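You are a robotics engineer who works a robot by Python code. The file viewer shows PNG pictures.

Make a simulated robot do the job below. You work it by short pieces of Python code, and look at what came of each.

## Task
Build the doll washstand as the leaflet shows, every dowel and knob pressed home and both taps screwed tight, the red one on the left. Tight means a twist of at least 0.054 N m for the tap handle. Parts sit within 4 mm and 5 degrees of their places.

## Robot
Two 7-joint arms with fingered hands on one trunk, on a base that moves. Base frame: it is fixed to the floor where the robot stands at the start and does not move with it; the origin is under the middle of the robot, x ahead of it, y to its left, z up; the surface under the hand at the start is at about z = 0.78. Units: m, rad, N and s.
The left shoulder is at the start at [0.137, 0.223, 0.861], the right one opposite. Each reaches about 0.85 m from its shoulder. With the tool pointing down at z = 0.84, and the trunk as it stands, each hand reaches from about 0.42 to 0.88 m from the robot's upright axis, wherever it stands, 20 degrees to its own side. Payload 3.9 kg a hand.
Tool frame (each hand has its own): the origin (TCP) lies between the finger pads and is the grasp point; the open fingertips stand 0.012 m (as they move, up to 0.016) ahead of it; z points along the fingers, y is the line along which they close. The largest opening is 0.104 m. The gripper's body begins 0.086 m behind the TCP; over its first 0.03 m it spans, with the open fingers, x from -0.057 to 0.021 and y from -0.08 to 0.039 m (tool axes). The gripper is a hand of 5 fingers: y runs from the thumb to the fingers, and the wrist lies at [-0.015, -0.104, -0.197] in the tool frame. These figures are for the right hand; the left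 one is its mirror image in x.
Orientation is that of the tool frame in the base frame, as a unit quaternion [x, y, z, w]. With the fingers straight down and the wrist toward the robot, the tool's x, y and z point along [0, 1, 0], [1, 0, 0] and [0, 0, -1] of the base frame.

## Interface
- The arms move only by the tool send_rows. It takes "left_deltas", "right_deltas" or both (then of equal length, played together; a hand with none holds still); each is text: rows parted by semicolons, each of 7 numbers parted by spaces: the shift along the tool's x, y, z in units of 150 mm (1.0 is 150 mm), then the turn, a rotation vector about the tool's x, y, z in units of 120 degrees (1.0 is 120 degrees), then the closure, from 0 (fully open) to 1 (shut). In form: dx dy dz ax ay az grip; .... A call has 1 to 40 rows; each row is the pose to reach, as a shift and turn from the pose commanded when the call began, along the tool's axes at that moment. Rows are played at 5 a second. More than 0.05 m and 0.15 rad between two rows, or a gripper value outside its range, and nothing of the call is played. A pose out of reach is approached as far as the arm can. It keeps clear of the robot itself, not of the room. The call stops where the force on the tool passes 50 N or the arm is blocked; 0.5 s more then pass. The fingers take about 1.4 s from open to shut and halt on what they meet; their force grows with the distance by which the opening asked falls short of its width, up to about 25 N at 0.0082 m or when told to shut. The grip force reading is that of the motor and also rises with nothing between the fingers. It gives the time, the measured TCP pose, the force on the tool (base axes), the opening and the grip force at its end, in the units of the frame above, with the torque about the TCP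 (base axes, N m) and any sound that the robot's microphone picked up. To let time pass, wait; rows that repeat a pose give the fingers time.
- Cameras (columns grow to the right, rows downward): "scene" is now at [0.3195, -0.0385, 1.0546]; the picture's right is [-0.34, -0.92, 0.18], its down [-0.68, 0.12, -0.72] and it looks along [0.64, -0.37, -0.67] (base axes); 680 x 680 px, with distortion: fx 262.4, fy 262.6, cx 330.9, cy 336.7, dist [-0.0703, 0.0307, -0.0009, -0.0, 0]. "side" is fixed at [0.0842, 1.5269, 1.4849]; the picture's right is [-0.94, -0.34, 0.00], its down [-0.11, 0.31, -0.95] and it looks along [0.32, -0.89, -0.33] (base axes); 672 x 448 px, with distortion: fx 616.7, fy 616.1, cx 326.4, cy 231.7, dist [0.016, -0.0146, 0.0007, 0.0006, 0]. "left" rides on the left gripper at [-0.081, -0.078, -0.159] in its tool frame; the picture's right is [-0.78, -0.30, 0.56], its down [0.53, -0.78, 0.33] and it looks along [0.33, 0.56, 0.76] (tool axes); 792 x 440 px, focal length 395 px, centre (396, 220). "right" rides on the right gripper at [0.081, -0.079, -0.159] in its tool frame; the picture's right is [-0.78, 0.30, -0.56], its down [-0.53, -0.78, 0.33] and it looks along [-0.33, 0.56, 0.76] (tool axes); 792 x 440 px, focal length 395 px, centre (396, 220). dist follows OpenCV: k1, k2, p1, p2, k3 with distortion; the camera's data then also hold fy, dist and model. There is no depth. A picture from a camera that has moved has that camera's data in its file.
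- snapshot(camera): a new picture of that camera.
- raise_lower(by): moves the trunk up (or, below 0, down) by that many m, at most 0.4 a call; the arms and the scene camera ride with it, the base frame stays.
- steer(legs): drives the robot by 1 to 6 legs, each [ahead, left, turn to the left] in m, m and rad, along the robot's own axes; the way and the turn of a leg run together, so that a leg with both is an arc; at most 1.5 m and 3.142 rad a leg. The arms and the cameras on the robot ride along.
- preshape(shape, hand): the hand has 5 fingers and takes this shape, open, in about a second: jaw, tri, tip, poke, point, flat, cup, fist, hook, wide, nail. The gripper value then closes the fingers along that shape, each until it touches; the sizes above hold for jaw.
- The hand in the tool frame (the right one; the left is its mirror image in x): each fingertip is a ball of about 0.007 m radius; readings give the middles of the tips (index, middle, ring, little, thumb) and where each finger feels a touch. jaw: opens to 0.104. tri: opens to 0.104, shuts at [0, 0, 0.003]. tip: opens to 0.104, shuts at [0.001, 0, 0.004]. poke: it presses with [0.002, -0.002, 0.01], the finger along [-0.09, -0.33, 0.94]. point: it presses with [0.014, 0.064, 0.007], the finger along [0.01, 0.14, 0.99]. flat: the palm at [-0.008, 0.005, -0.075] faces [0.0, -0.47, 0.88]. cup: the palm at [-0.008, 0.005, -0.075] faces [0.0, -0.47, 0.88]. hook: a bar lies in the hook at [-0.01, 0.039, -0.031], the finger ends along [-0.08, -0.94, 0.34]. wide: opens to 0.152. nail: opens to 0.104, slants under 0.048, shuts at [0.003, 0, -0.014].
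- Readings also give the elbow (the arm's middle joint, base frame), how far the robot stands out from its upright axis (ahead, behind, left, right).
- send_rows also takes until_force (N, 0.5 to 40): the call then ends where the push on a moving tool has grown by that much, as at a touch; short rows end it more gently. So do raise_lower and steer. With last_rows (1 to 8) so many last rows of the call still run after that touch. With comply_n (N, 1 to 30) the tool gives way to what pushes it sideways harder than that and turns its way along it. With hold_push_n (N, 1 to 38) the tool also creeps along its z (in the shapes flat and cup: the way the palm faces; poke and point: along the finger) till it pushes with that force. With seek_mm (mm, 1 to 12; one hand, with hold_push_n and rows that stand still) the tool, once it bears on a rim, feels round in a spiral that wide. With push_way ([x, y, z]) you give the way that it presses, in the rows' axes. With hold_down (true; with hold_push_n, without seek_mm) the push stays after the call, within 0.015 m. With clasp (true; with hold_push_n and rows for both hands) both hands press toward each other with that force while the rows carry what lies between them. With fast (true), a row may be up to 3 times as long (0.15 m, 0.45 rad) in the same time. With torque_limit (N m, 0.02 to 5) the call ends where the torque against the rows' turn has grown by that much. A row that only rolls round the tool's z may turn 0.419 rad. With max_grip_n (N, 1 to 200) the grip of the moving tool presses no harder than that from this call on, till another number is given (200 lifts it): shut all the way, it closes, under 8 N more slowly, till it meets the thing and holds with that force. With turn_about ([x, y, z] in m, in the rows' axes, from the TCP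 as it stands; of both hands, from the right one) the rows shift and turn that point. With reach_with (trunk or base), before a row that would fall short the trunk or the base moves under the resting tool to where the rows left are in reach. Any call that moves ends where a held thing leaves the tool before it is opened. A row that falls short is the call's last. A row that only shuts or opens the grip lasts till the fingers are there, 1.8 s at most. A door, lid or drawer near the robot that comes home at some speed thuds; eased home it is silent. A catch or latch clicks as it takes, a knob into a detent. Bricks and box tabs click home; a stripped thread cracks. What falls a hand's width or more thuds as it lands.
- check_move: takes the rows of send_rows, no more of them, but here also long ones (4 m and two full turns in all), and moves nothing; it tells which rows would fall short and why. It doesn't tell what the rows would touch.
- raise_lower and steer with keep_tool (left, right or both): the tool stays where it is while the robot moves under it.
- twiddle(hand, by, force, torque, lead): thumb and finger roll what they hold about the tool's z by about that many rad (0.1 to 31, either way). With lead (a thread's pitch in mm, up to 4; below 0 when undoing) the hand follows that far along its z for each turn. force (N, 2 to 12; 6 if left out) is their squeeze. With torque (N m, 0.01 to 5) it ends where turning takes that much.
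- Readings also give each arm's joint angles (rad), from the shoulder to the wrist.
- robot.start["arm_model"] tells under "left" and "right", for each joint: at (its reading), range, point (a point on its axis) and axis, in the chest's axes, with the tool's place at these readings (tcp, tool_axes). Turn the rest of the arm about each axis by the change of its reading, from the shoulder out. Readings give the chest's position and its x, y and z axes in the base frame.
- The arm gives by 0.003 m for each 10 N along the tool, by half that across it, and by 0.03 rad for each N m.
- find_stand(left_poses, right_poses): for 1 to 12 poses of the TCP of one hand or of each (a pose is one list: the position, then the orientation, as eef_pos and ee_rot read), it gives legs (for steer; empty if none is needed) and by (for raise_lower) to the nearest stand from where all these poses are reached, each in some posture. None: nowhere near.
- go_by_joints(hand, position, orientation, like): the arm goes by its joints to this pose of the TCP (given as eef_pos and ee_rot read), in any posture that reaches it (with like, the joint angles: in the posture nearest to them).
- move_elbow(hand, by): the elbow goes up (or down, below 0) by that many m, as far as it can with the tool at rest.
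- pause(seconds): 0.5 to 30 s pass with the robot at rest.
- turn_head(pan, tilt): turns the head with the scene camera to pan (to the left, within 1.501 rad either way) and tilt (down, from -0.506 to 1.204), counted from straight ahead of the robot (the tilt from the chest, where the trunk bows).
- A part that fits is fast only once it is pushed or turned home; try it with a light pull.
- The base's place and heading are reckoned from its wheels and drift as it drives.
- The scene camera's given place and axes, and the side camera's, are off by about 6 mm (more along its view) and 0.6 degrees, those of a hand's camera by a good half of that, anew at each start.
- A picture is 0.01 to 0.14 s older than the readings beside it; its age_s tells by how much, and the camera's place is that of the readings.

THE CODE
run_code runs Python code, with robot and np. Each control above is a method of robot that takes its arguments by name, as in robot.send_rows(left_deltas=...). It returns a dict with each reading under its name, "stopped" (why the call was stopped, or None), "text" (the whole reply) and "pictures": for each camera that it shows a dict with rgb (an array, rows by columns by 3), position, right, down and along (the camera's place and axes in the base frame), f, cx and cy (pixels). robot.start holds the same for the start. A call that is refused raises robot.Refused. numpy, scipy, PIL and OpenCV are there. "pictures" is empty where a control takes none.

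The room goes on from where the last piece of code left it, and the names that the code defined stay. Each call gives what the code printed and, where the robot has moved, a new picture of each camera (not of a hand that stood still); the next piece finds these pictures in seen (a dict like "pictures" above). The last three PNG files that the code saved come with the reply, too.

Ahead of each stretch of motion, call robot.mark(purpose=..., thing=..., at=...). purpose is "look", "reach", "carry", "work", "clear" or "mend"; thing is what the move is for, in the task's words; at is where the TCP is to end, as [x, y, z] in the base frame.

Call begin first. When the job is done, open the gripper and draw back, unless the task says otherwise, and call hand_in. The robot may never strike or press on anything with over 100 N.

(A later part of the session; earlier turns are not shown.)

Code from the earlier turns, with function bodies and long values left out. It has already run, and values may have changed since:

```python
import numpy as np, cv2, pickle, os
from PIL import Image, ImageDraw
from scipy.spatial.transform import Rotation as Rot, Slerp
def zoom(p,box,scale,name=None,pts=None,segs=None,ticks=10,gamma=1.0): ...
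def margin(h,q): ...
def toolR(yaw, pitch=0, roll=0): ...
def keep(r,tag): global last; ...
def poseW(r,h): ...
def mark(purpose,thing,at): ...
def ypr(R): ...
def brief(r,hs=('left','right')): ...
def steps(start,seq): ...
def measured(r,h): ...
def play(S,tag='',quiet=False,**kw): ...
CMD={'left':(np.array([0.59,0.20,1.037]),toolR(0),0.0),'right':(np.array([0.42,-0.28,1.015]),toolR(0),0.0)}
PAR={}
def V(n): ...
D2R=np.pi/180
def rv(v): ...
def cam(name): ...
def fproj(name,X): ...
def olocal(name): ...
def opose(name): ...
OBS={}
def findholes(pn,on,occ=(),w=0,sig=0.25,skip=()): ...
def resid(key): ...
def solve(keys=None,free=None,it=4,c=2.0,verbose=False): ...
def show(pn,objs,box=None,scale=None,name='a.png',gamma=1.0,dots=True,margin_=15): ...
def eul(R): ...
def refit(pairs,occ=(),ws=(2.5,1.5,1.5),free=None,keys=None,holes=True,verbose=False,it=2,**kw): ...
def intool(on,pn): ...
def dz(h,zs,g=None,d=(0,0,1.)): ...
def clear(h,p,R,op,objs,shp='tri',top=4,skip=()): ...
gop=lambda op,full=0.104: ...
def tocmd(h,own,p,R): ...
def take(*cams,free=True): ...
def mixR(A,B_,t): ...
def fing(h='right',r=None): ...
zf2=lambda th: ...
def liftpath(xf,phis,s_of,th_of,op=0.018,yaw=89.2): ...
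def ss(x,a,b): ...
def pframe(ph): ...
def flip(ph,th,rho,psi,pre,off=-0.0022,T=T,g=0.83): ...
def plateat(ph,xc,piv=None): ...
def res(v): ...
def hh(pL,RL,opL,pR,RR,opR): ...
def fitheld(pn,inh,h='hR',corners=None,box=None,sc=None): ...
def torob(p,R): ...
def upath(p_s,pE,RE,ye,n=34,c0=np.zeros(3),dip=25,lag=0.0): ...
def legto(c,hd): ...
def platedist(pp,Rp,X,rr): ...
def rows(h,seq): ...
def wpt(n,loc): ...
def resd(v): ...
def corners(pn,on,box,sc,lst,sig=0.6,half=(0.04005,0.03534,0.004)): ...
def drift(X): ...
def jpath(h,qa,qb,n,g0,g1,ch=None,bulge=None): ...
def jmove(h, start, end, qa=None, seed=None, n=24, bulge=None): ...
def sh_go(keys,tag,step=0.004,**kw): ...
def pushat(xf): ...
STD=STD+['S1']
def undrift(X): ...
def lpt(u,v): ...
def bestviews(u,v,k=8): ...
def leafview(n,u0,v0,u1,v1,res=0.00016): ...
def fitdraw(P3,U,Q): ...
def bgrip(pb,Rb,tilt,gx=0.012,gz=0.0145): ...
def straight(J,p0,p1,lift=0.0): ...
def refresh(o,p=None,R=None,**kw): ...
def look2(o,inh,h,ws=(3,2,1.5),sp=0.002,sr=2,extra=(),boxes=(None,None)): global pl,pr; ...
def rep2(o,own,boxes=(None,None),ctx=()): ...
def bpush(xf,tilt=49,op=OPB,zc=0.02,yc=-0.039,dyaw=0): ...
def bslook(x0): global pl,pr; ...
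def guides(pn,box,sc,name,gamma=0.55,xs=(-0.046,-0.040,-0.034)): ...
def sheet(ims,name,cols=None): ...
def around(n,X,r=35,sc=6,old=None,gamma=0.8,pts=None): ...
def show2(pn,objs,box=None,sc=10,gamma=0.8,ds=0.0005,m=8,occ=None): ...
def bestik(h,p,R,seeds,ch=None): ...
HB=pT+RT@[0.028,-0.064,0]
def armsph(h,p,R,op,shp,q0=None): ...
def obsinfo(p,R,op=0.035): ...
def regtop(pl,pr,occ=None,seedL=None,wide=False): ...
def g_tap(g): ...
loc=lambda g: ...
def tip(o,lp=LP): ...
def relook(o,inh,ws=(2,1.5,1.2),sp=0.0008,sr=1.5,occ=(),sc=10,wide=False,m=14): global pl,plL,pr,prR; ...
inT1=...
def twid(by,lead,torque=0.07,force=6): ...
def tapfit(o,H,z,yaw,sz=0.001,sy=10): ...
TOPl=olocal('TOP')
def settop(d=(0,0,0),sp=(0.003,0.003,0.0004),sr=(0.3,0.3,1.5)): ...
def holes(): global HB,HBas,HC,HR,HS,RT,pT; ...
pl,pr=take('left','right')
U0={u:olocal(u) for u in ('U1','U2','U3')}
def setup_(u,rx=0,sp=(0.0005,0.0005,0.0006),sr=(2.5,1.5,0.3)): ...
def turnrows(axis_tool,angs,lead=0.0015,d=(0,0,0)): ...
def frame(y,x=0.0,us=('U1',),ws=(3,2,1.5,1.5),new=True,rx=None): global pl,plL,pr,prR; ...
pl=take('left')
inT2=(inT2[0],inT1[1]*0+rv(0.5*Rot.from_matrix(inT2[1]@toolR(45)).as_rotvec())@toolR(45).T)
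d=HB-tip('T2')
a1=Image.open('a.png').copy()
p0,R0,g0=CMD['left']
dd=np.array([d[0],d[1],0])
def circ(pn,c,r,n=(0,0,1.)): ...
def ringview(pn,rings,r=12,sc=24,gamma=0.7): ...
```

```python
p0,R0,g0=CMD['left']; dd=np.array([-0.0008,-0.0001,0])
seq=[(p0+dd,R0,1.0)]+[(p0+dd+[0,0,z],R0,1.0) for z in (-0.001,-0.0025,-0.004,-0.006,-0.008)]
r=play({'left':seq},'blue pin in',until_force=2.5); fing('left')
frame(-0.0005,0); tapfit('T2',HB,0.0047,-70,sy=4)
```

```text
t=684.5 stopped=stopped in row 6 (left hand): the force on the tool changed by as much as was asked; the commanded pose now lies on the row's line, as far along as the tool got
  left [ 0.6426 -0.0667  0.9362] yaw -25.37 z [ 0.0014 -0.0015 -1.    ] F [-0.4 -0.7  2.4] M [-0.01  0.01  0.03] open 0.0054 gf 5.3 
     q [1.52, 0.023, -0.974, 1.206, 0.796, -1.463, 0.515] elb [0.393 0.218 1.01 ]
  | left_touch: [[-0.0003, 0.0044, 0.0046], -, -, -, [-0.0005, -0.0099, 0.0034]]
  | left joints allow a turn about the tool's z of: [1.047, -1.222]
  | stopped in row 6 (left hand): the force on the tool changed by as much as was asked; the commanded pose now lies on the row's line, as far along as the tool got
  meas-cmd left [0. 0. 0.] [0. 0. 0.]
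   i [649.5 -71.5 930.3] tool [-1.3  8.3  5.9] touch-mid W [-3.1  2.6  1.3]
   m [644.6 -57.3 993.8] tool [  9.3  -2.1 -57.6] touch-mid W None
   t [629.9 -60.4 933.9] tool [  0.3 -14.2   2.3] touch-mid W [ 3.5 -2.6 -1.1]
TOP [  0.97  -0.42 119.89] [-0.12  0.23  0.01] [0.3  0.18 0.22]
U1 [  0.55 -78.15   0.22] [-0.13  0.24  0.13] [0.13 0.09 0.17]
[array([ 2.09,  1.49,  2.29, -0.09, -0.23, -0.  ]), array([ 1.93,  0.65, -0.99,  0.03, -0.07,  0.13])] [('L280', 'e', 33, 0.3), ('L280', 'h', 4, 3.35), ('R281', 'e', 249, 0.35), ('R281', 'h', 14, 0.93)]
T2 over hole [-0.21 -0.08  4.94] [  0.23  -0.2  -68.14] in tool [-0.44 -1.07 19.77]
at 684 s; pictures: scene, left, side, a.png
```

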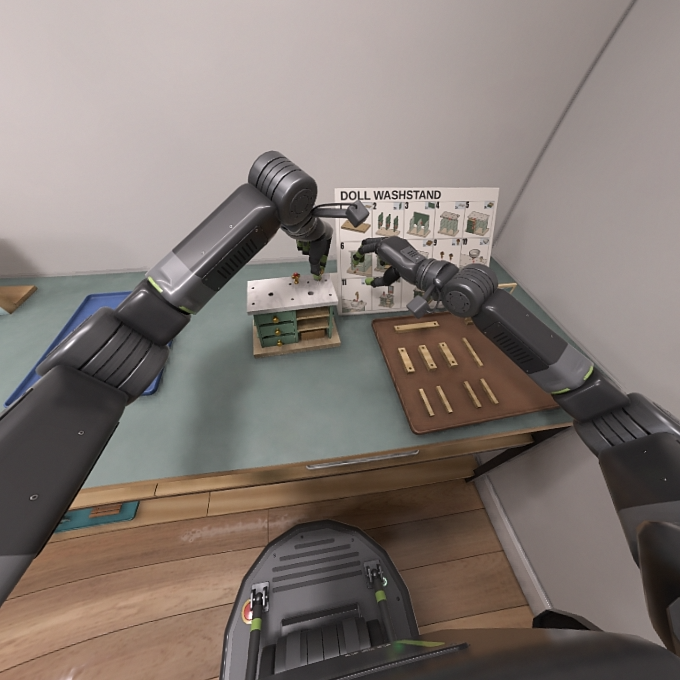

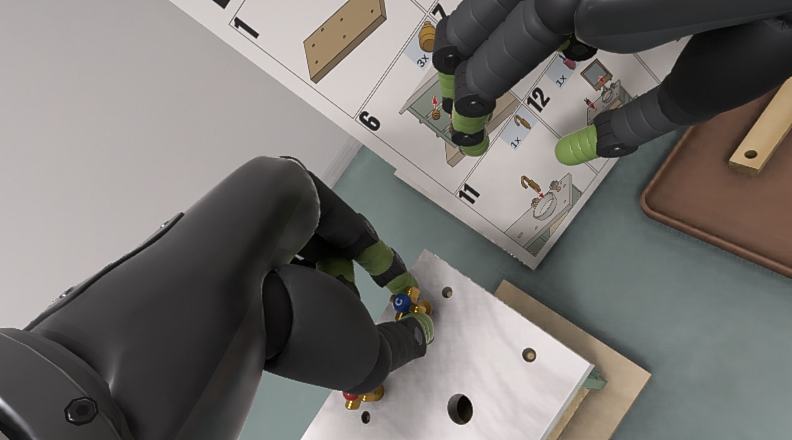

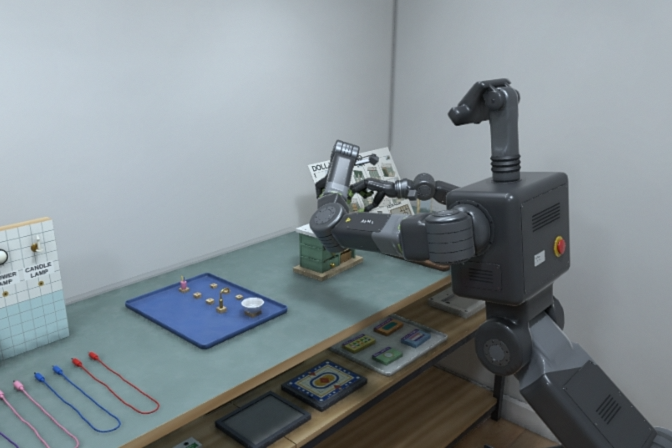

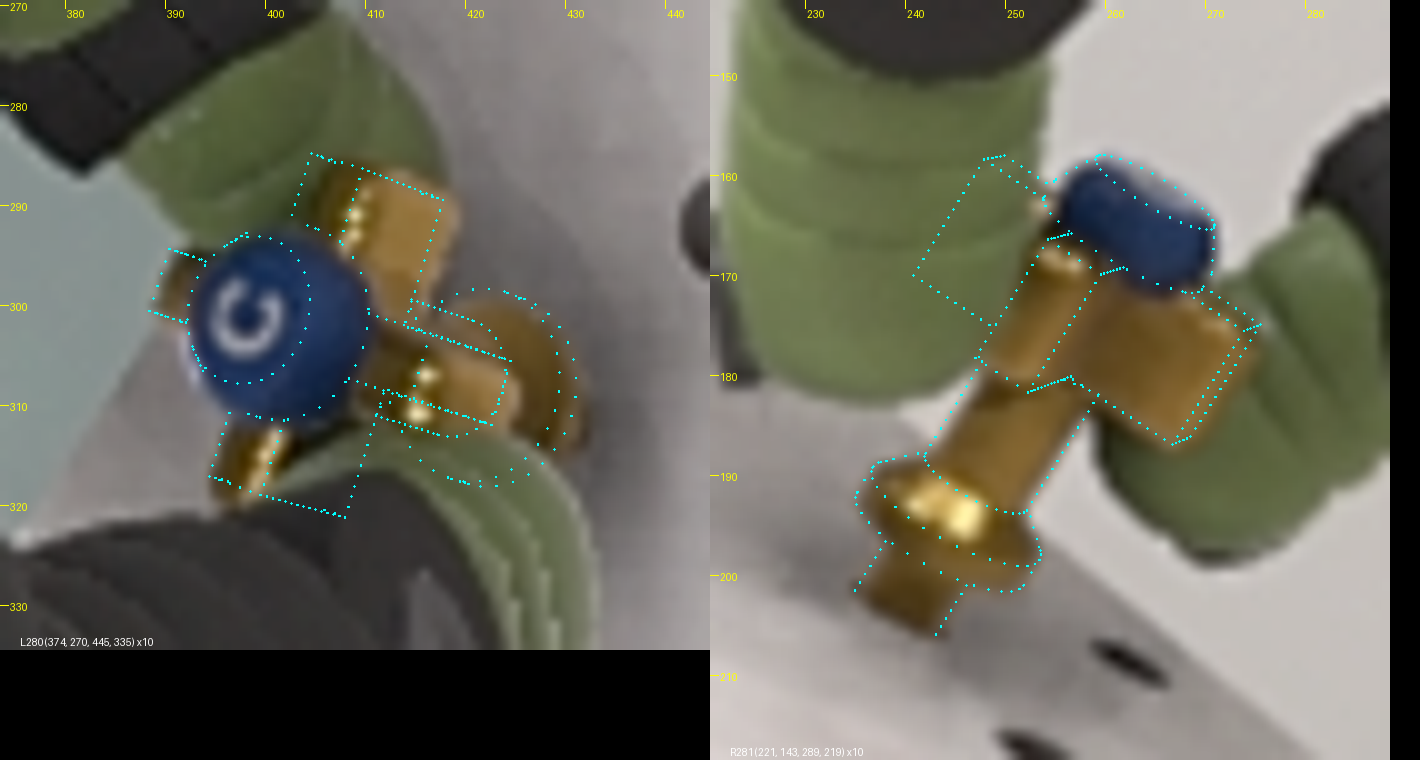

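```python
def twid(by,lead,force=6,**kw):
    r=robot.twiddle(hand='left',by=by,force=force,lead=lead,**kw); keep(r,'twiddle'); brief(r,['left'])
    p,R=measured(r,'left'); CMD['left']=(p,R,gop(r['left_opening'])); print(r['left_fingertips']); return r
mark('work','blue tap',HB+[0,0,0.0195]); r=twid(17.3,1.5)
plL=np.array([0.0021,0.001,0.0005,-0.001,-0.002,-0.001]); prR=np.array([0.0012,0.0005,-0.0005,0,-0.002,0.002])
frame(-0.0005,0,ws=(5,3,2,1.5)); tapfit('T2',HB,0.001,-68,sy=25)
```

```text
t=737.9 stopped=None
  left [ 0.6424 -0.0668  0.9337] yaw -25.37 z [ 0.0014 -0.0015 -1.    ] F [-0.3  0.7 -0.1] M [ 0.02  0.02 -0.04] open 0.0163 gf 0.0 
     q [1.513, 0.024, -0.976, 1.21, 0.792, -1.461, 0.517] elb [0.39  0.223 1.006]
  | left_touch: [-, -, -, -, [-0.0009, -0.0117, 0.0025]]
  | fingers rolled: 17.296
  | strokes: 27
[[-0.0007, 0.0134, 0.0034], [0.0088, -0.0028, -0.0488], [0.0251, -0.0065, -0.0578], [0.0356, -0.0068, -0.0628], [0.0, -0.0187, 0.003]]
TOP [  0.35   0.09 119.84] [-0.12  0.21  0.  ] [0.3  0.18 0.22]
U1 [  0.52 -78.09   0.07] [-0.1   0.22  0.09] [0.13 0.09 0.17]
[array([ 1.98,  1.3 ,  1.83, -0.  , -0.26,  0.01]), array([ 1.61,  0.72, -0.67, -0.02, -0.08,  0.09])] [('L282', 'e', 31, 0.23), ('L282', 'h', 2, 5.09), ('R283', 'e', 244, 0.4), ('R283', 'h', 10, 0.28)]
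T2 over hole [-0.46 -0.44  0.87] [  0.32  -0.92 -61.51] in tool [-0.34 -1.63 21.07]
at 738 s; pictures: scene, left, side, a.png
```

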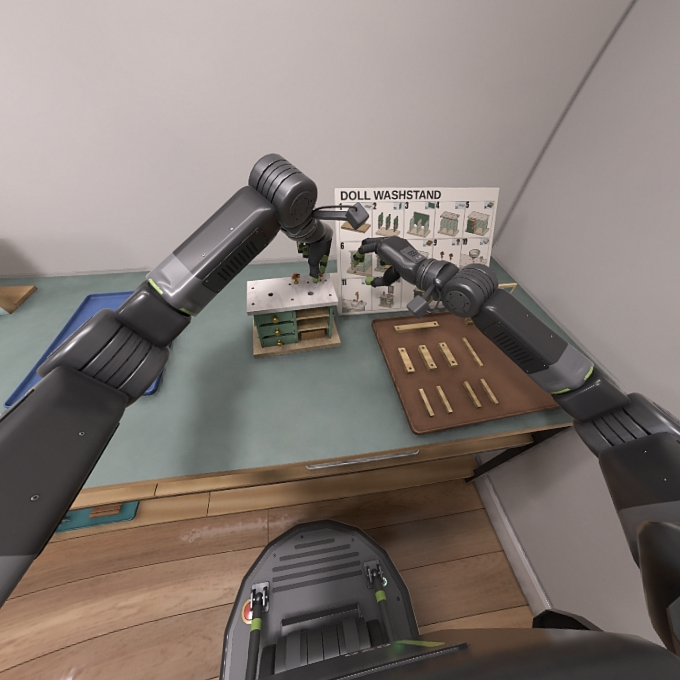

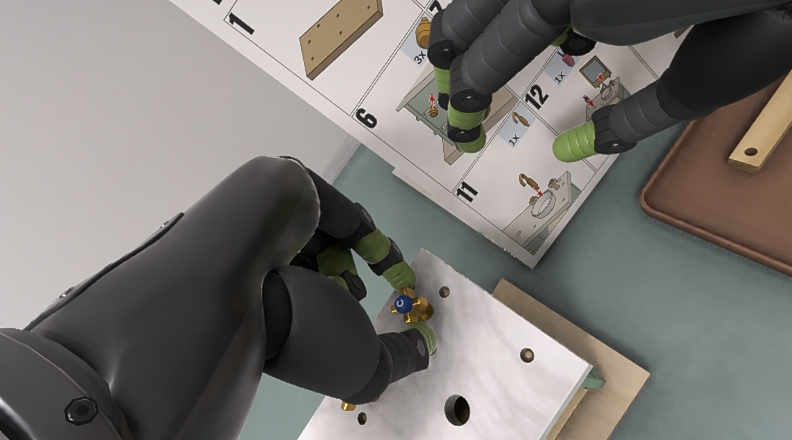

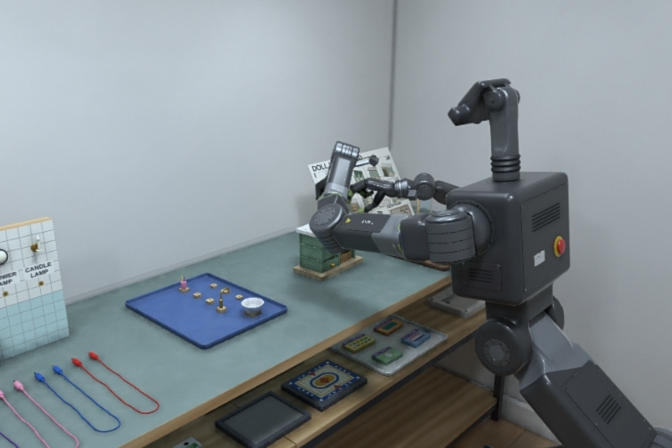

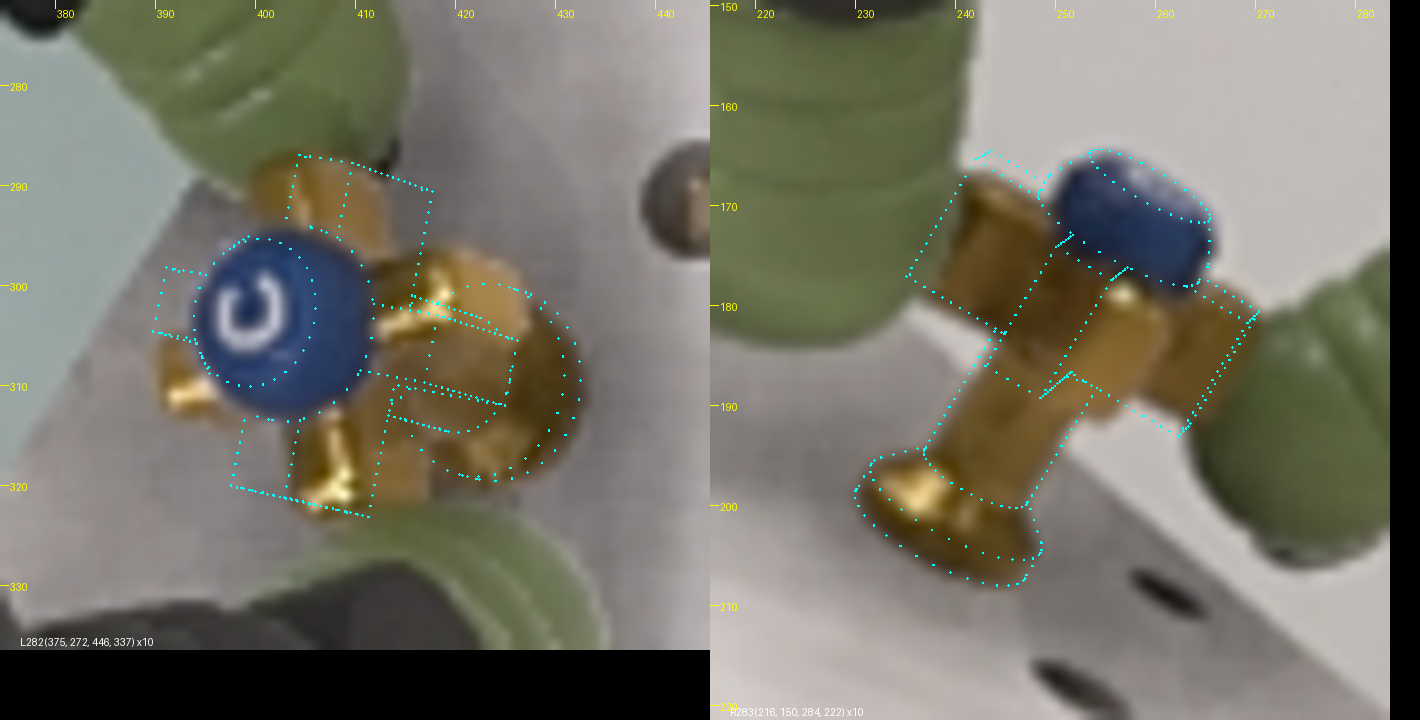

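```python
def frameR(y,x=0.0,us=('U1',),new=True,hs=()):
    # marble from the right picture with its height held; then the left picture on board, marble and red tap
    global pl,pr,plL,prR
    if new: pl,pr=take('left','right')
    for n,s in ((pl,plL),(pr,prR)):
        PAR['pic:'+n]['v'][:]=s; PAR['pic:'+n]['m'][:]=s; PAR['pic:'+n]['s'][:3]=0.0006 if n[0]=='R' else [0.0012,0.0012,0.0004]
    settop(np.array([x,y,0])-np.r_[TOPl[0][:2],0],sp=(0.0006,0.003,0.00008),sr=(0.05,0.05,0.4))
    refit([(pr,'board')],occ=STD+list(hs),free=['pic:'+pr],ws=(2,1.5))
    refit([(pr,'board'),(pl,'board'),(pr,'TOP'),(pl,'TOP')],occ=STD+list(hs),free=['pic:'+pr,'pic:'+pl,'obj:TOP'],ws=(4,3,2,1.5))
    yy=olocal('TOP')[0][1]
    for u in U0: setup_(u,-np.degrees((yy+0.0007)/0.112),sp=(0.0002,0.0003,0.0003),sr=(1,0.2,0.1))
    if us: refit([(pr,u) for u in us],occ=STD,free=['obj:'+u for u in us],ws=(2.5,1.5,1.5))
    plL=V('pic:'+pl).copy(); prR=V('pic:'+pr).copy(); holes()
    for o in ('TOP',)+tuple(us): print(o,np.round(olocal(o)[0]*1000,2),eul(olocal(o)[1]))
    print([np.round(np.r_[V('pic:'+n)[:3]*1000,V('pic:'+n)[3:]/D2R],2) for n in (pl,pr)],[(n,k,len(resid((n,'TOP',k))),round(float(np.median(np.abs(resid((n,'TOP',k))))),2)) for n in (pl,pr) for k in 'eh' if (n,'TOP',k) in OBS])
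plL=np.array([0.0021,0.001,0.0004,-0.001,-0.002,-0.001]); prR=np.array([0.0012,0.0005,-0.0004,0,-0.002,0.002])
frameR(-0.0003,0,new=False); tapfit('T2',HB,0.0006,-35,sy=8); show(pl,STD+['RED'],name='b.png',box=(300,230,660,440))
```

```text
TOP [ -0.07  -0.06 120.18] [-0.15  0.14  0.06]
U1 [  0.49 -78.13   0.16] [-0.16  0.18  0.11]
[array([ 1.71,  1.24,  1.81,  0.01, -0.33, -0.01]), array([ 1.36,  0.6 , -0.26, -0.04, -0.12,  0.15])] [('L282', 'e', 32, 0.39), ('L282', 'h', 2, 4.49), ('R283', 'e', 244, 0.39), ('R283', 'h', 10, 0.32)]
T2 over hole [-0.59 -0.55  0.75] [  0.15  -0.58 -36.61] in tool [-0.62 -1.74 20.76]
b.png box (300, 230, 660, 440) scale 3.611
at 738 s; pictures: a.png, b.png
```

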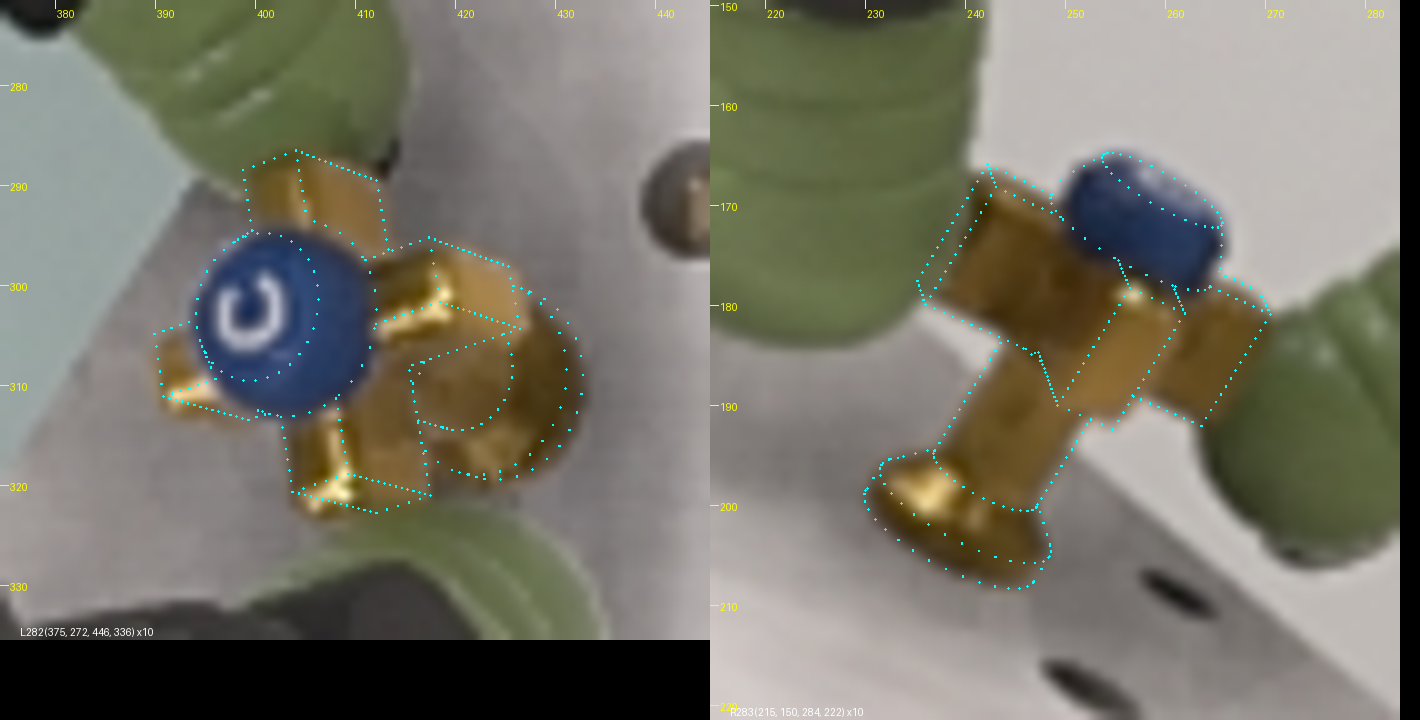

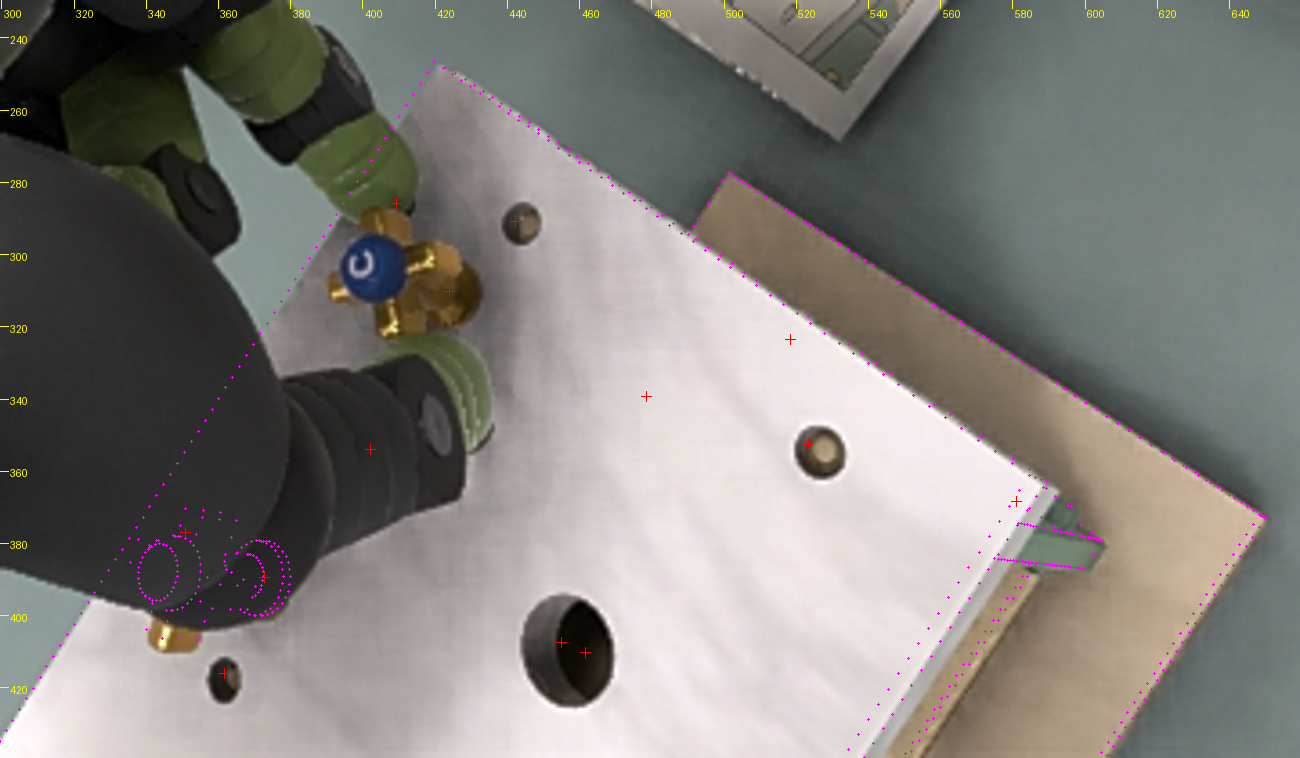

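```python
def regL(n,occ,pts=None):
    for k in [k for k in OBS if k[0]==n]: OBS.pop(k)
    PAR['pic:'+n]['v'][:]=plL; PAR['pic:'+n]['m'][:]=plL; PAR['pic:'+n]['s'][:3]=[0.0015,0.0015,0.0006]
    for w in (5,2):
        idx=findholes(n,'TOP',occ,w=w)
        if idx: solve([(n,'TOP','h')],['pic:'+n])
    refit([(n,'TOP'),(n,'board')],occ=occ,free=['pic:'+n],ws=(2,1.5,1.5))
    print(n,np.round(np.r_[V('pic:'+n)[:3]*1000,V('pic:'+n)[3:]/D2R],2),[(k,len(resid((n,'TOP',k))),round(float(np.median(np.abs(resid((n,'TOP',k))))),2)) for k in 'eh' if (n,'TOP',k) in OBS])
plL=np.array([0.0021,0.001,0.0002,-0.001,-0.002,-0.001]); regL(pl,STD); tapfit('T2',HB,0.0006,-36,sy=5); show(pl,STD+['RED'],name='b.png',box=(300,230,660,440))
```

```text
L282 [ 3.61  1.56  0.34 -0.07  0.    0.07] [('e', 52, 0.15), ('h', 6, 0.88)]
T2 over hole [-0.24 -0.26  0.65] [ -0.32   0.01 -36.36] in tool [-1.23 -3.03 19.4 ]
b.png box (300, 230, 660, 440) scale 3.611
at 738 s; pictures: a.png, b.png
```

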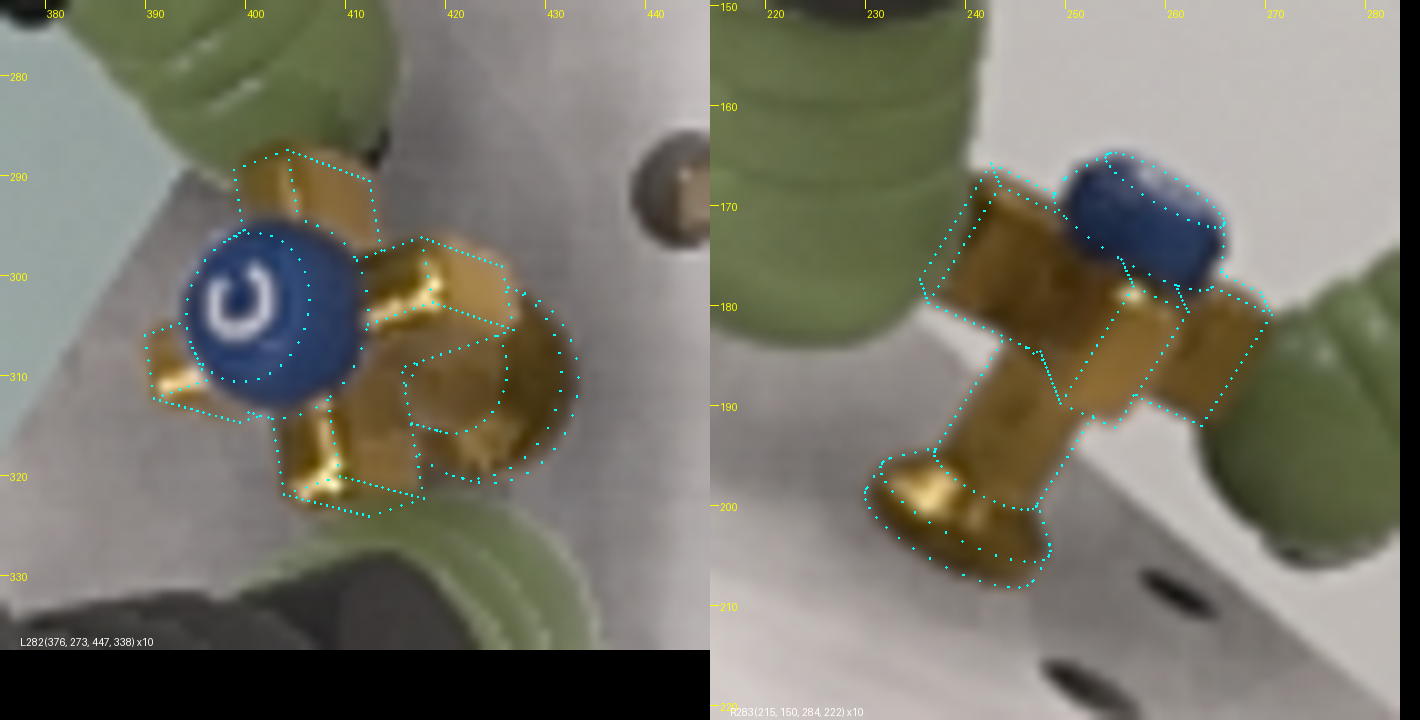

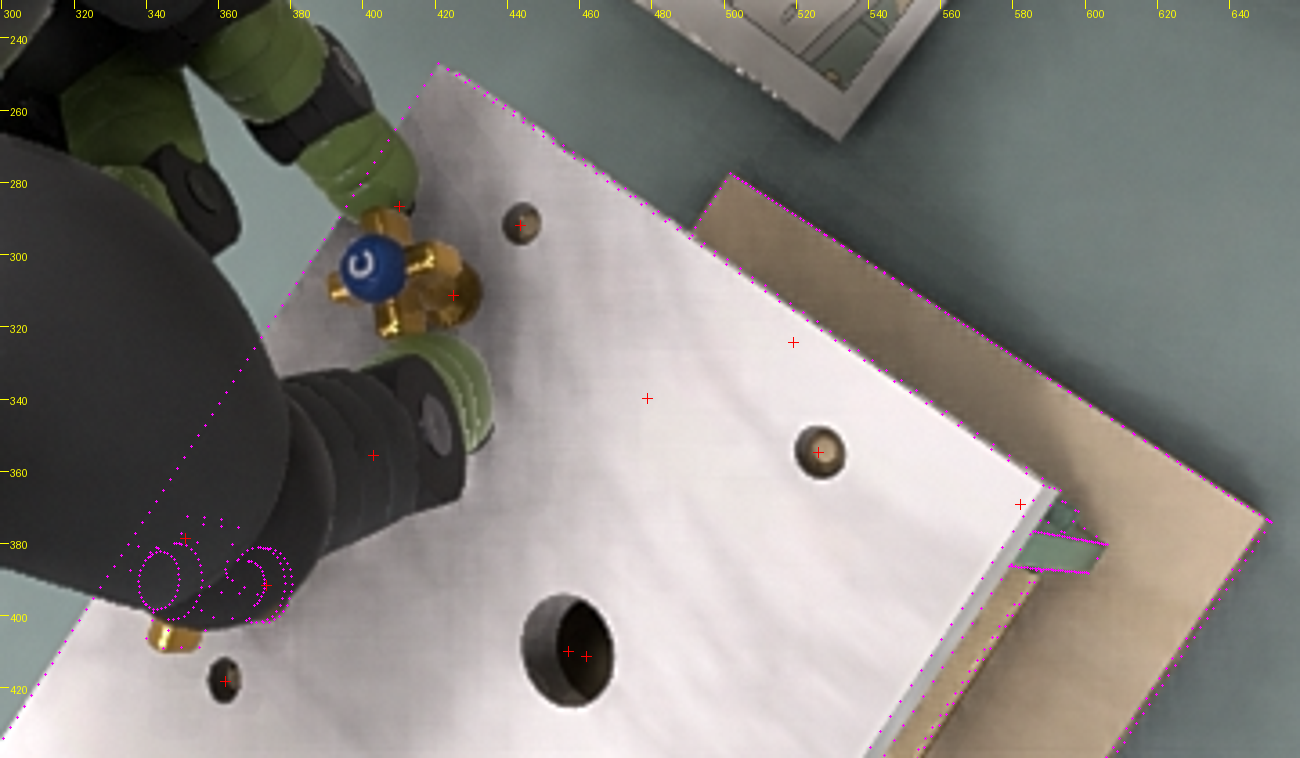

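```python
pt2=opose('T2')[0]; Rg=toolR(8.5); PC=np.array([-0.0006,-0.0012,0.0195]); pg=pt2-Rg@PC; pc,_=tocmd('left',pl,pg,Rg); p0,R0,g0=CMD['left']; g1=gop(0.026); print(pg,pc,p0)
for y in (8.5,-30,-60,-85):
    q,e,pts=bestik('left',pc,toolR(y),[np.array(last['left_joint angles'])]); print(y,hh(pc,toolR(y),0.026,*CMD['right'][:2],0.035),clear('left',pg,toolR(y),0.01,['RED','leaf'],'tip'),round(e,4),round(margin('left',q).min(),2))
seq=[(p0,R0,g1)]+[(p0+(pc-p0)*min(1,t*1.3),mixR(R0,Rg,t),g1) for t in (0.12,0.35,0.58,0.8,0.94,1.0)]
print(steps(CMD['left'],seq)); mark('reach','blue tap',pg); r=play({'left':seq},'regrip blue',max_grip_n=6); print(r['left_fingertips'])
pl,pr=take('left','right'); PAR['pic:'+pr]['v'][:]=prR; refit([(pr,'TOP'),(pr,'board')],occ=STD,free=['pic:'+pr],ws=(2,1.5)); regL(pl,STD); tapfit('T2',HB,0.0006,-36,sy=5)
```

```text
[ 0.6439 -0.0642  0.9339] [ 0.6403 -0.0659  0.9338] [ 0.6424 -0.0668  0.9337]
8.5 (np.float64(65.1), 'i2', 'i1') [(31.8, 'RED', 'r3'), (74.8, 'leaf', 'i2')] 0.0 0.33
-30 (np.float64(44.4), 'i3', 'i2') [(27.1, 'RED', 'thumb'), (69.7, 'leaf', 'i2')] 0.0 0.46
-60 (np.float64(31.8), 'i3', 'i2') [(17.7, 'RED', 'thumb2'), (73.4, 'leaf', 'l3')] 0.0 0.45
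-85 (np.float64(31.1), 'm3', 'i2') [(12.9, 'RED', 'thumb2'), (63.7, 'leaf', 'l3')] 0.0 0.33
(np.float64(0.0006943880983637224), 0.1397586285801413)
t=740.2 stopped=None
  left [ 0.6411 -0.0645  0.9341] yaw 8.28 z [ 0.0007 -0.0027 -1.    ] F [ 0.5  0.3 -0.3] M [ 0.02 -0.    0.  ] open 0.0242 gf 0.0 
     q [1.651, -0.051, -1.21, 1.138, 0.73, -1.641, 1.173] elb [0.393 0.195 1.048]
  | left joints allow a turn about the tool's z of: [1.745, -0.698]
  meas-cmd left [0.8 1.4 0.3] [-0.16 -0.04 -0.22]
[[-0.0001, 0.0181, 0.0037], [0.0089, -0.0039, -0.0474], [0.0257, -0.0071, -0.0557], [0.0362, -0.009, -0.0617], [0.0, -0.0212, 0.0031]]
L284 [ 3.17  0.97  0.18 -0.11  0.08  0.02] [('e', 116, 0.23), ('h', 8, 0.36)]
T2 over hole [ 0.04 -0.21  0.44] [ -0.69   0.29 -36.47] in tool [-0.61 -0.99 19.55]
at 740 s; pictures: scene, left, side, a.png
```

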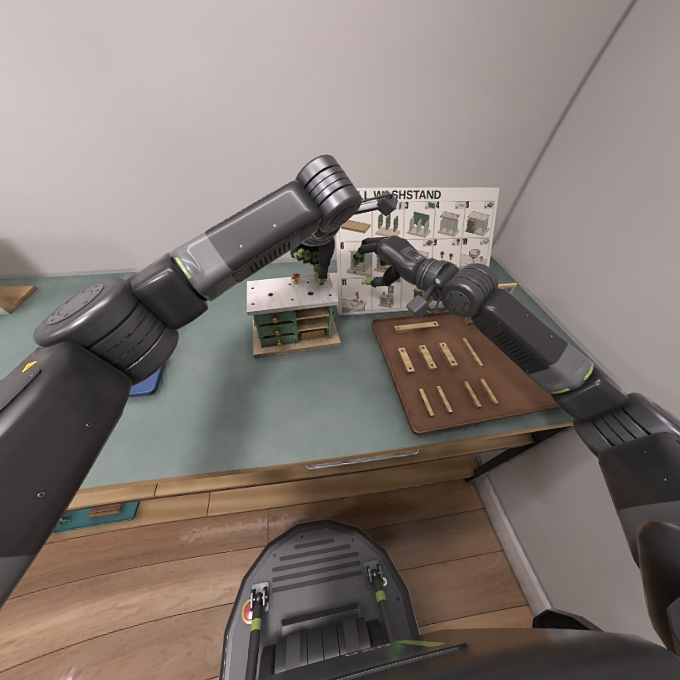

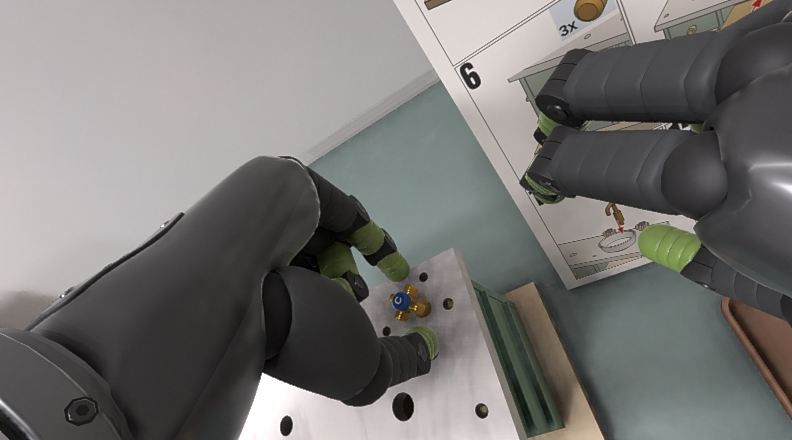

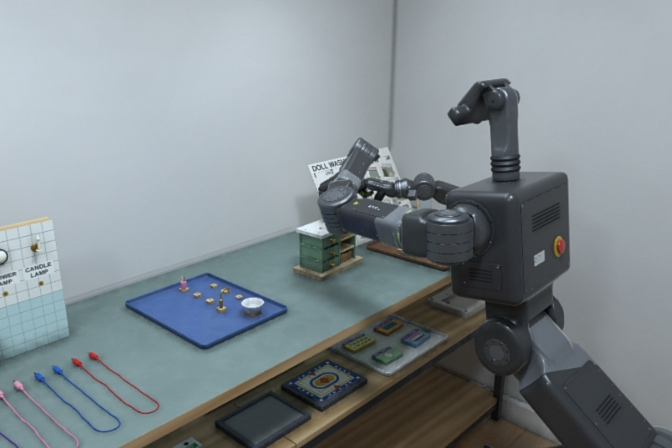

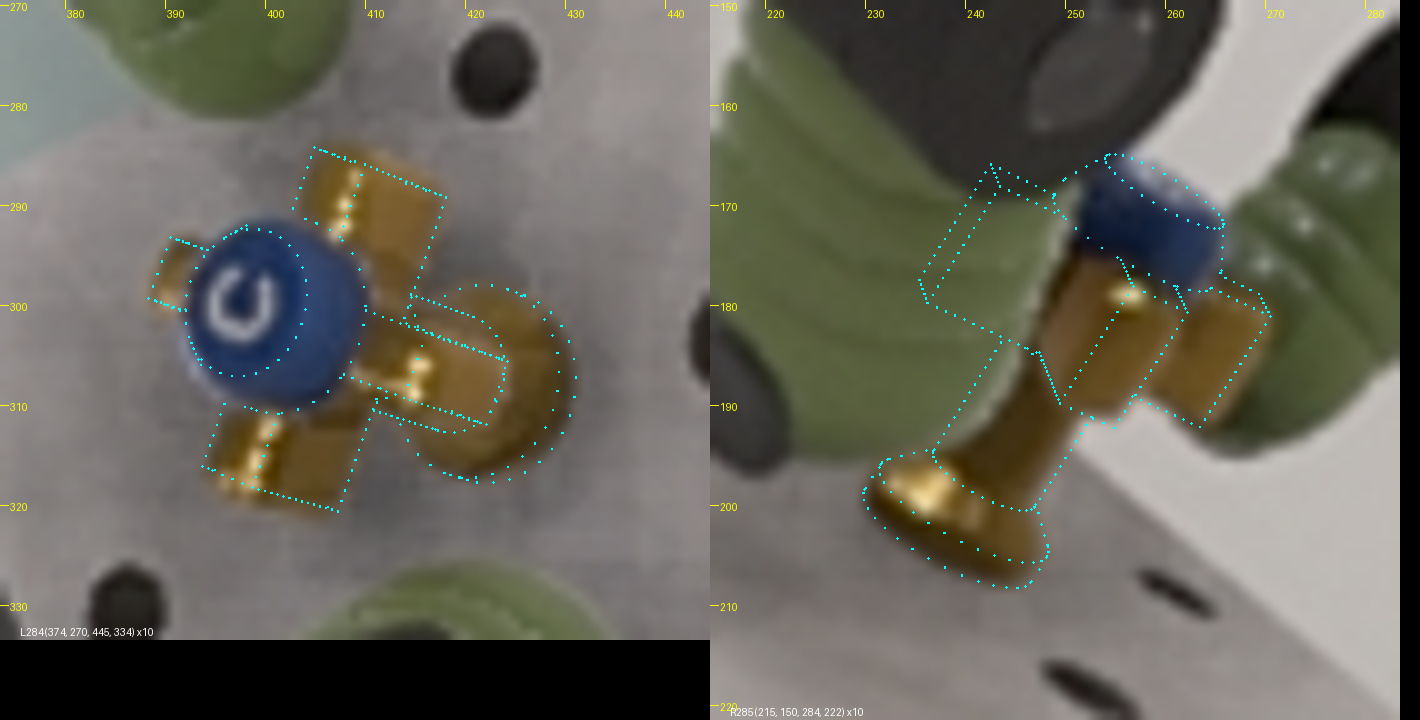

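```python
mark('work','blue tap',pg); axT=intool('T2',pl)[0]
r=play(dz('left',[0],g=1.0),'close blue',max_grip_n=6); fing('left')
r=play(turnrows(axT,np.arange(3,91,3.0)),'tighten blue',torque_limit=0.08); fing('left')
yh=ypr(poseW(r,'left')[1])[0]
pl,pr=take('left','right'); plL=V('pic:L284').copy(); frameR(0.0,0,new=False); tapfit('T2',HB,0.0003,yh-45+8,sy=8)
```

```text
t=741.7 stopped=None
  left [ 0.6406 -0.0646  0.9338] yaw 8.28 z [ 0.  0. -1.] F [-1.6 -0.7  0.2] M [-0.03  0.01  0.01] open 0.0064 gf 3.2 
     q [1.649, -0.051, -1.21, 1.14, 0.73, -1.641, 1.173] elb [0.393 0.195 1.048]
  | left_mean force: [-0.39, 0.37, 0.02]
  | left_touch: [[-0.0013, 0.0065, 0.0045], -, -, -, [0.0001, -0.008, 0.0026]]
  | right_mean force: [-0.19, 0.08, 0.05]
  | left joints allow a turn about the tool's z of: [1.745, -0.698]
  meas-cmd left [0.3 1.3 0. ] [ 0.    0.   -0.22]
   i [650.9 -63.9 930.3] tool [-0.8 10.3  3.5] touch-mid W [-3.7 -1.  -1. ]
   m [635.3 -55.9 986.7] tool [  9.4  -4.  -52.9] touch-mid W None
   t [629.2 -66.3 930.7] tool [  0.  -11.5   3.1] touch-mid W [3.4 0.6 0.5]
t=745.9 stopped=stopped in row 13 (left hand): the torque grew by the amount asked; the commanded pose is now the measured one
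  left [ 0.6423 -0.0652  0.9331] yaw -25.98 z [-0.0001 -0.0028 -1.    ] F [-0.3 -0.  -0.8] M [0.02 0.01 0.08] open 0.0075 gf 6.4 
     q [1.641, 0.096, -1.206, 1.213, 0.998, -1.335, 0.606] elb [0.393 0.242 1.046]
  | left_touch: [[-0.0045, 0.0071, 0.0044], -, -, -, [0.002, -0.0099, 0.0035]]
  | left joints allow a turn about the tool's z of: [1.047, -1.396]
  | stopped in row 13 (left hand): the torque grew by the amount asked; the commanded pose is now the measured one
  meas-cmd left [0. 0. 0.] [0. 0. 0.]
   i [651.2 -70.5 929.6] tool [-0.8 10.3  3.5] touch-mid W [-4.5 -1.9 -0.9]
   m [642.5 -56.5 990.9] tool [  7.8  -3.6 -57.8] touch-mid W None
   t [630.4 -60.5 930.2] tool [ -1.  -12.8   2.9] touch-mid W [ 3.9  1.4 -0.6]
TOP [ -0.05  -0.89 120.23] [-0.18  0.12  0.01]
U1 [  0.38 -78.15   0.21] [0.2  0.2  0.04]
[array([ 2.5 ,  0.41,  0.32, -0.02,  0.  ,  0.03]), array([ 1.11,  0.64, -0.25, -0.05, -0.15,  0.1 ])] [('L286', 'e', 57, 0.25), ('L286', 'h', 6, 0.66), ('R287', 'e', 245, 0.39), ('R287', 'h', 12, 0.36)]
T2 over hole [-0.19 -0.19  0.51] [ -0.55   0.26 -62.66] in tool [-1.5  -0.93 18.63]
at 746 s; pictures: scene, left, side, a.png
```

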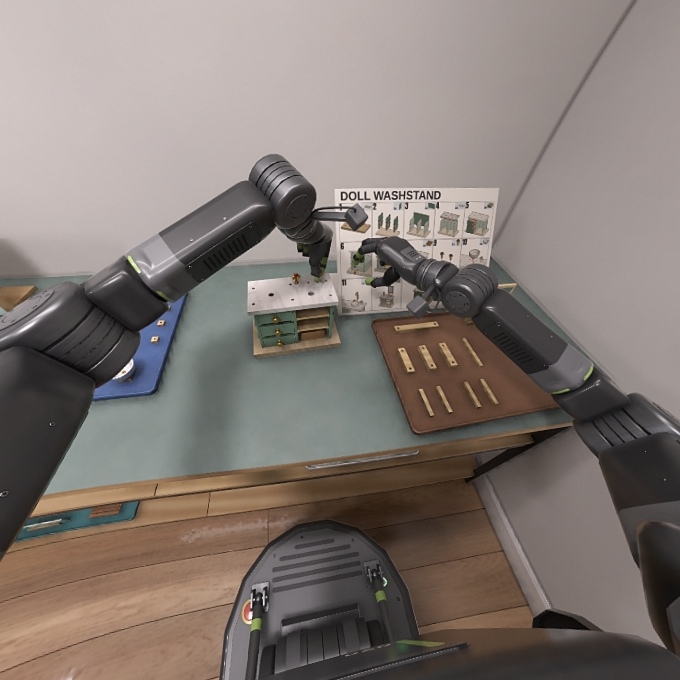

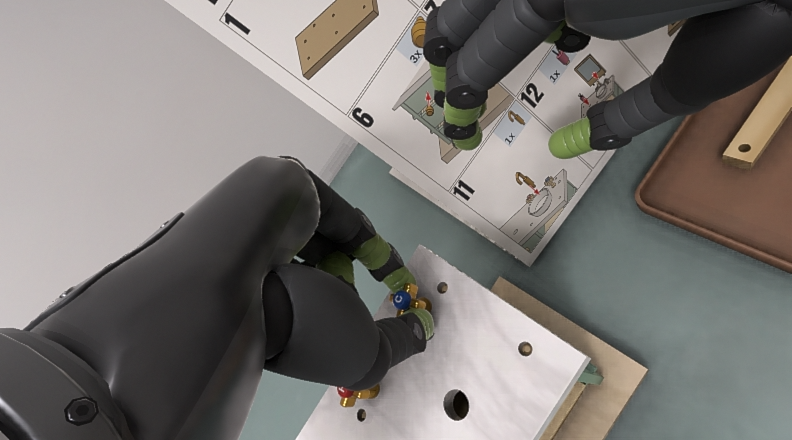

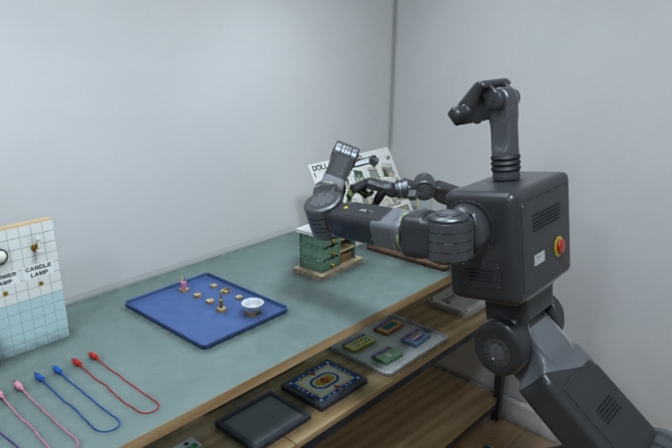

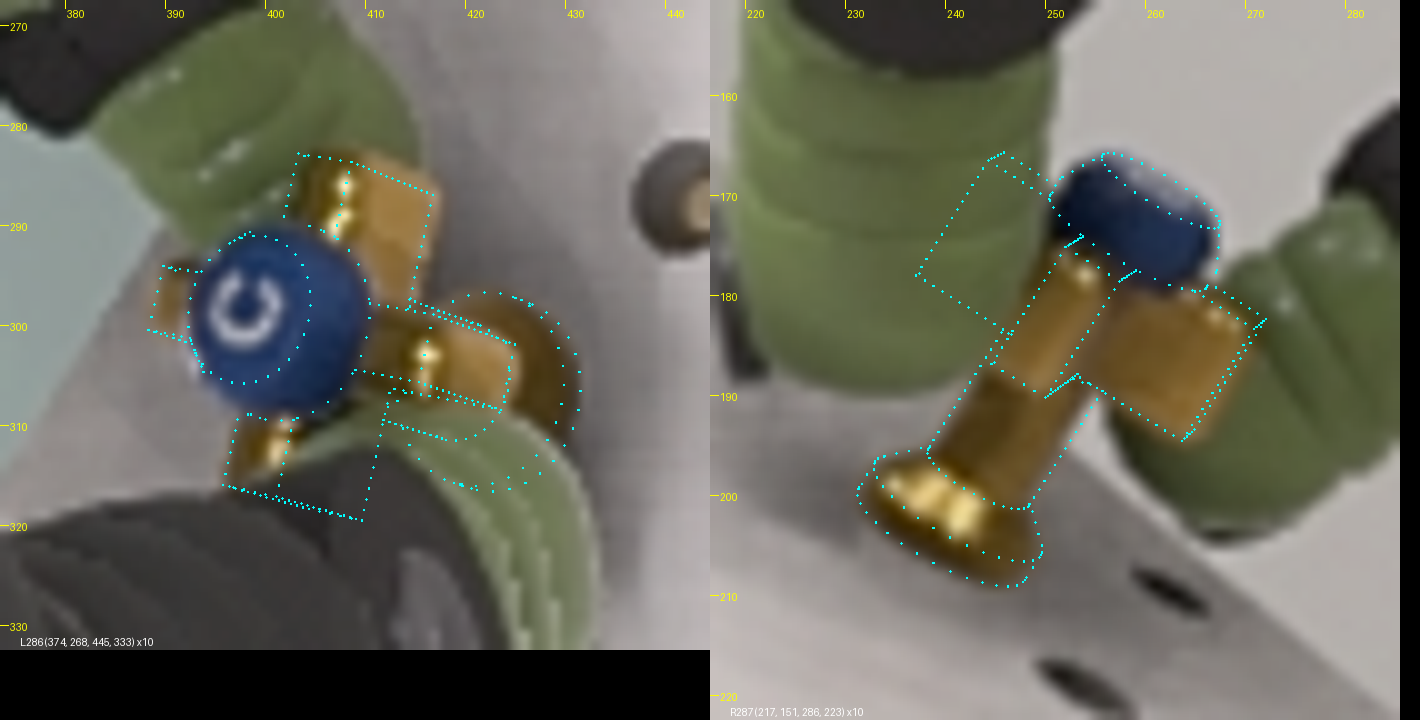

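```python
axT=intool('T2',pl)[0]
r=play(turnrows(axT,[2,4,4],d=(0,0.0005,0)),'tighten blue 2'); fing('left')
yh=ypr(poseW(r,'left')[1])[0]
frameR(-0.0005,0); tapfit('T2',HB,0.0003,-64,sy=5)
```

```text
t=746.5 stopped=None
  left [ 0.6424 -0.0653  0.933 ] yaw -30.01 z [-0.0043 -0.0011 -1.    ] F [-1.9 -0.4 -0.2] M [ 0.   -0.01  0.11] open 0.0075 gf 6.9 
     q [1.635, 0.099, -1.194, 1.201, 1.033, -1.314, 0.518] elb [0.398 0.243 1.047]
  | left_touch: [[-0.0046, 0.0064, 0.0038], -, -, -, [0.0025, -0.0092, 0.0027]]
  | left joints allow a turn about the tool's z of: [1.047, -1.396]
  meas-cmd left [-0.  -0.5 -0.1] [ 0.1   0.23 -0.02]
   i [650.9 -71.2 929.5] tool [-0.8 10.3  3.5] touch-mid W [-5.3 -1.3 -0.3]
   m [643.4 -56.7 990.8] tool [  7.8  -3.6 -57.8] touch-mid W None
   t [630.8 -59.8 930.1] tool [ -1.  -12.8   2.9] touch-mid W [4.9 1.2 0.2]
TOP [ -0.22  -0.89 120.24] [-0.18  0.11 -0.02]
U1 [  0.3  -78.13   0.19] [ 0.17  0.21 -0.01]
[array([ 2.11,  0.65,  0.22,  0.06, -0.05,  0.03]), array([ 0.86,  0.6 , -0.22, -0.07, -0.18,  0.07])] [('L288', 'e', 163, 0.19), ('L288', 'h', 6, 0.93), ('R289', 'e', 243, 0.39), ('R289', 'h', 12, 0.41)]
T2 over hole [-0.14 -0.17  0.47] [ -0.61   0.23 -66.18] in tool [-1.49 -0.89 18.76]
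at 747 s; pictures: scene, left, side, a.png
```

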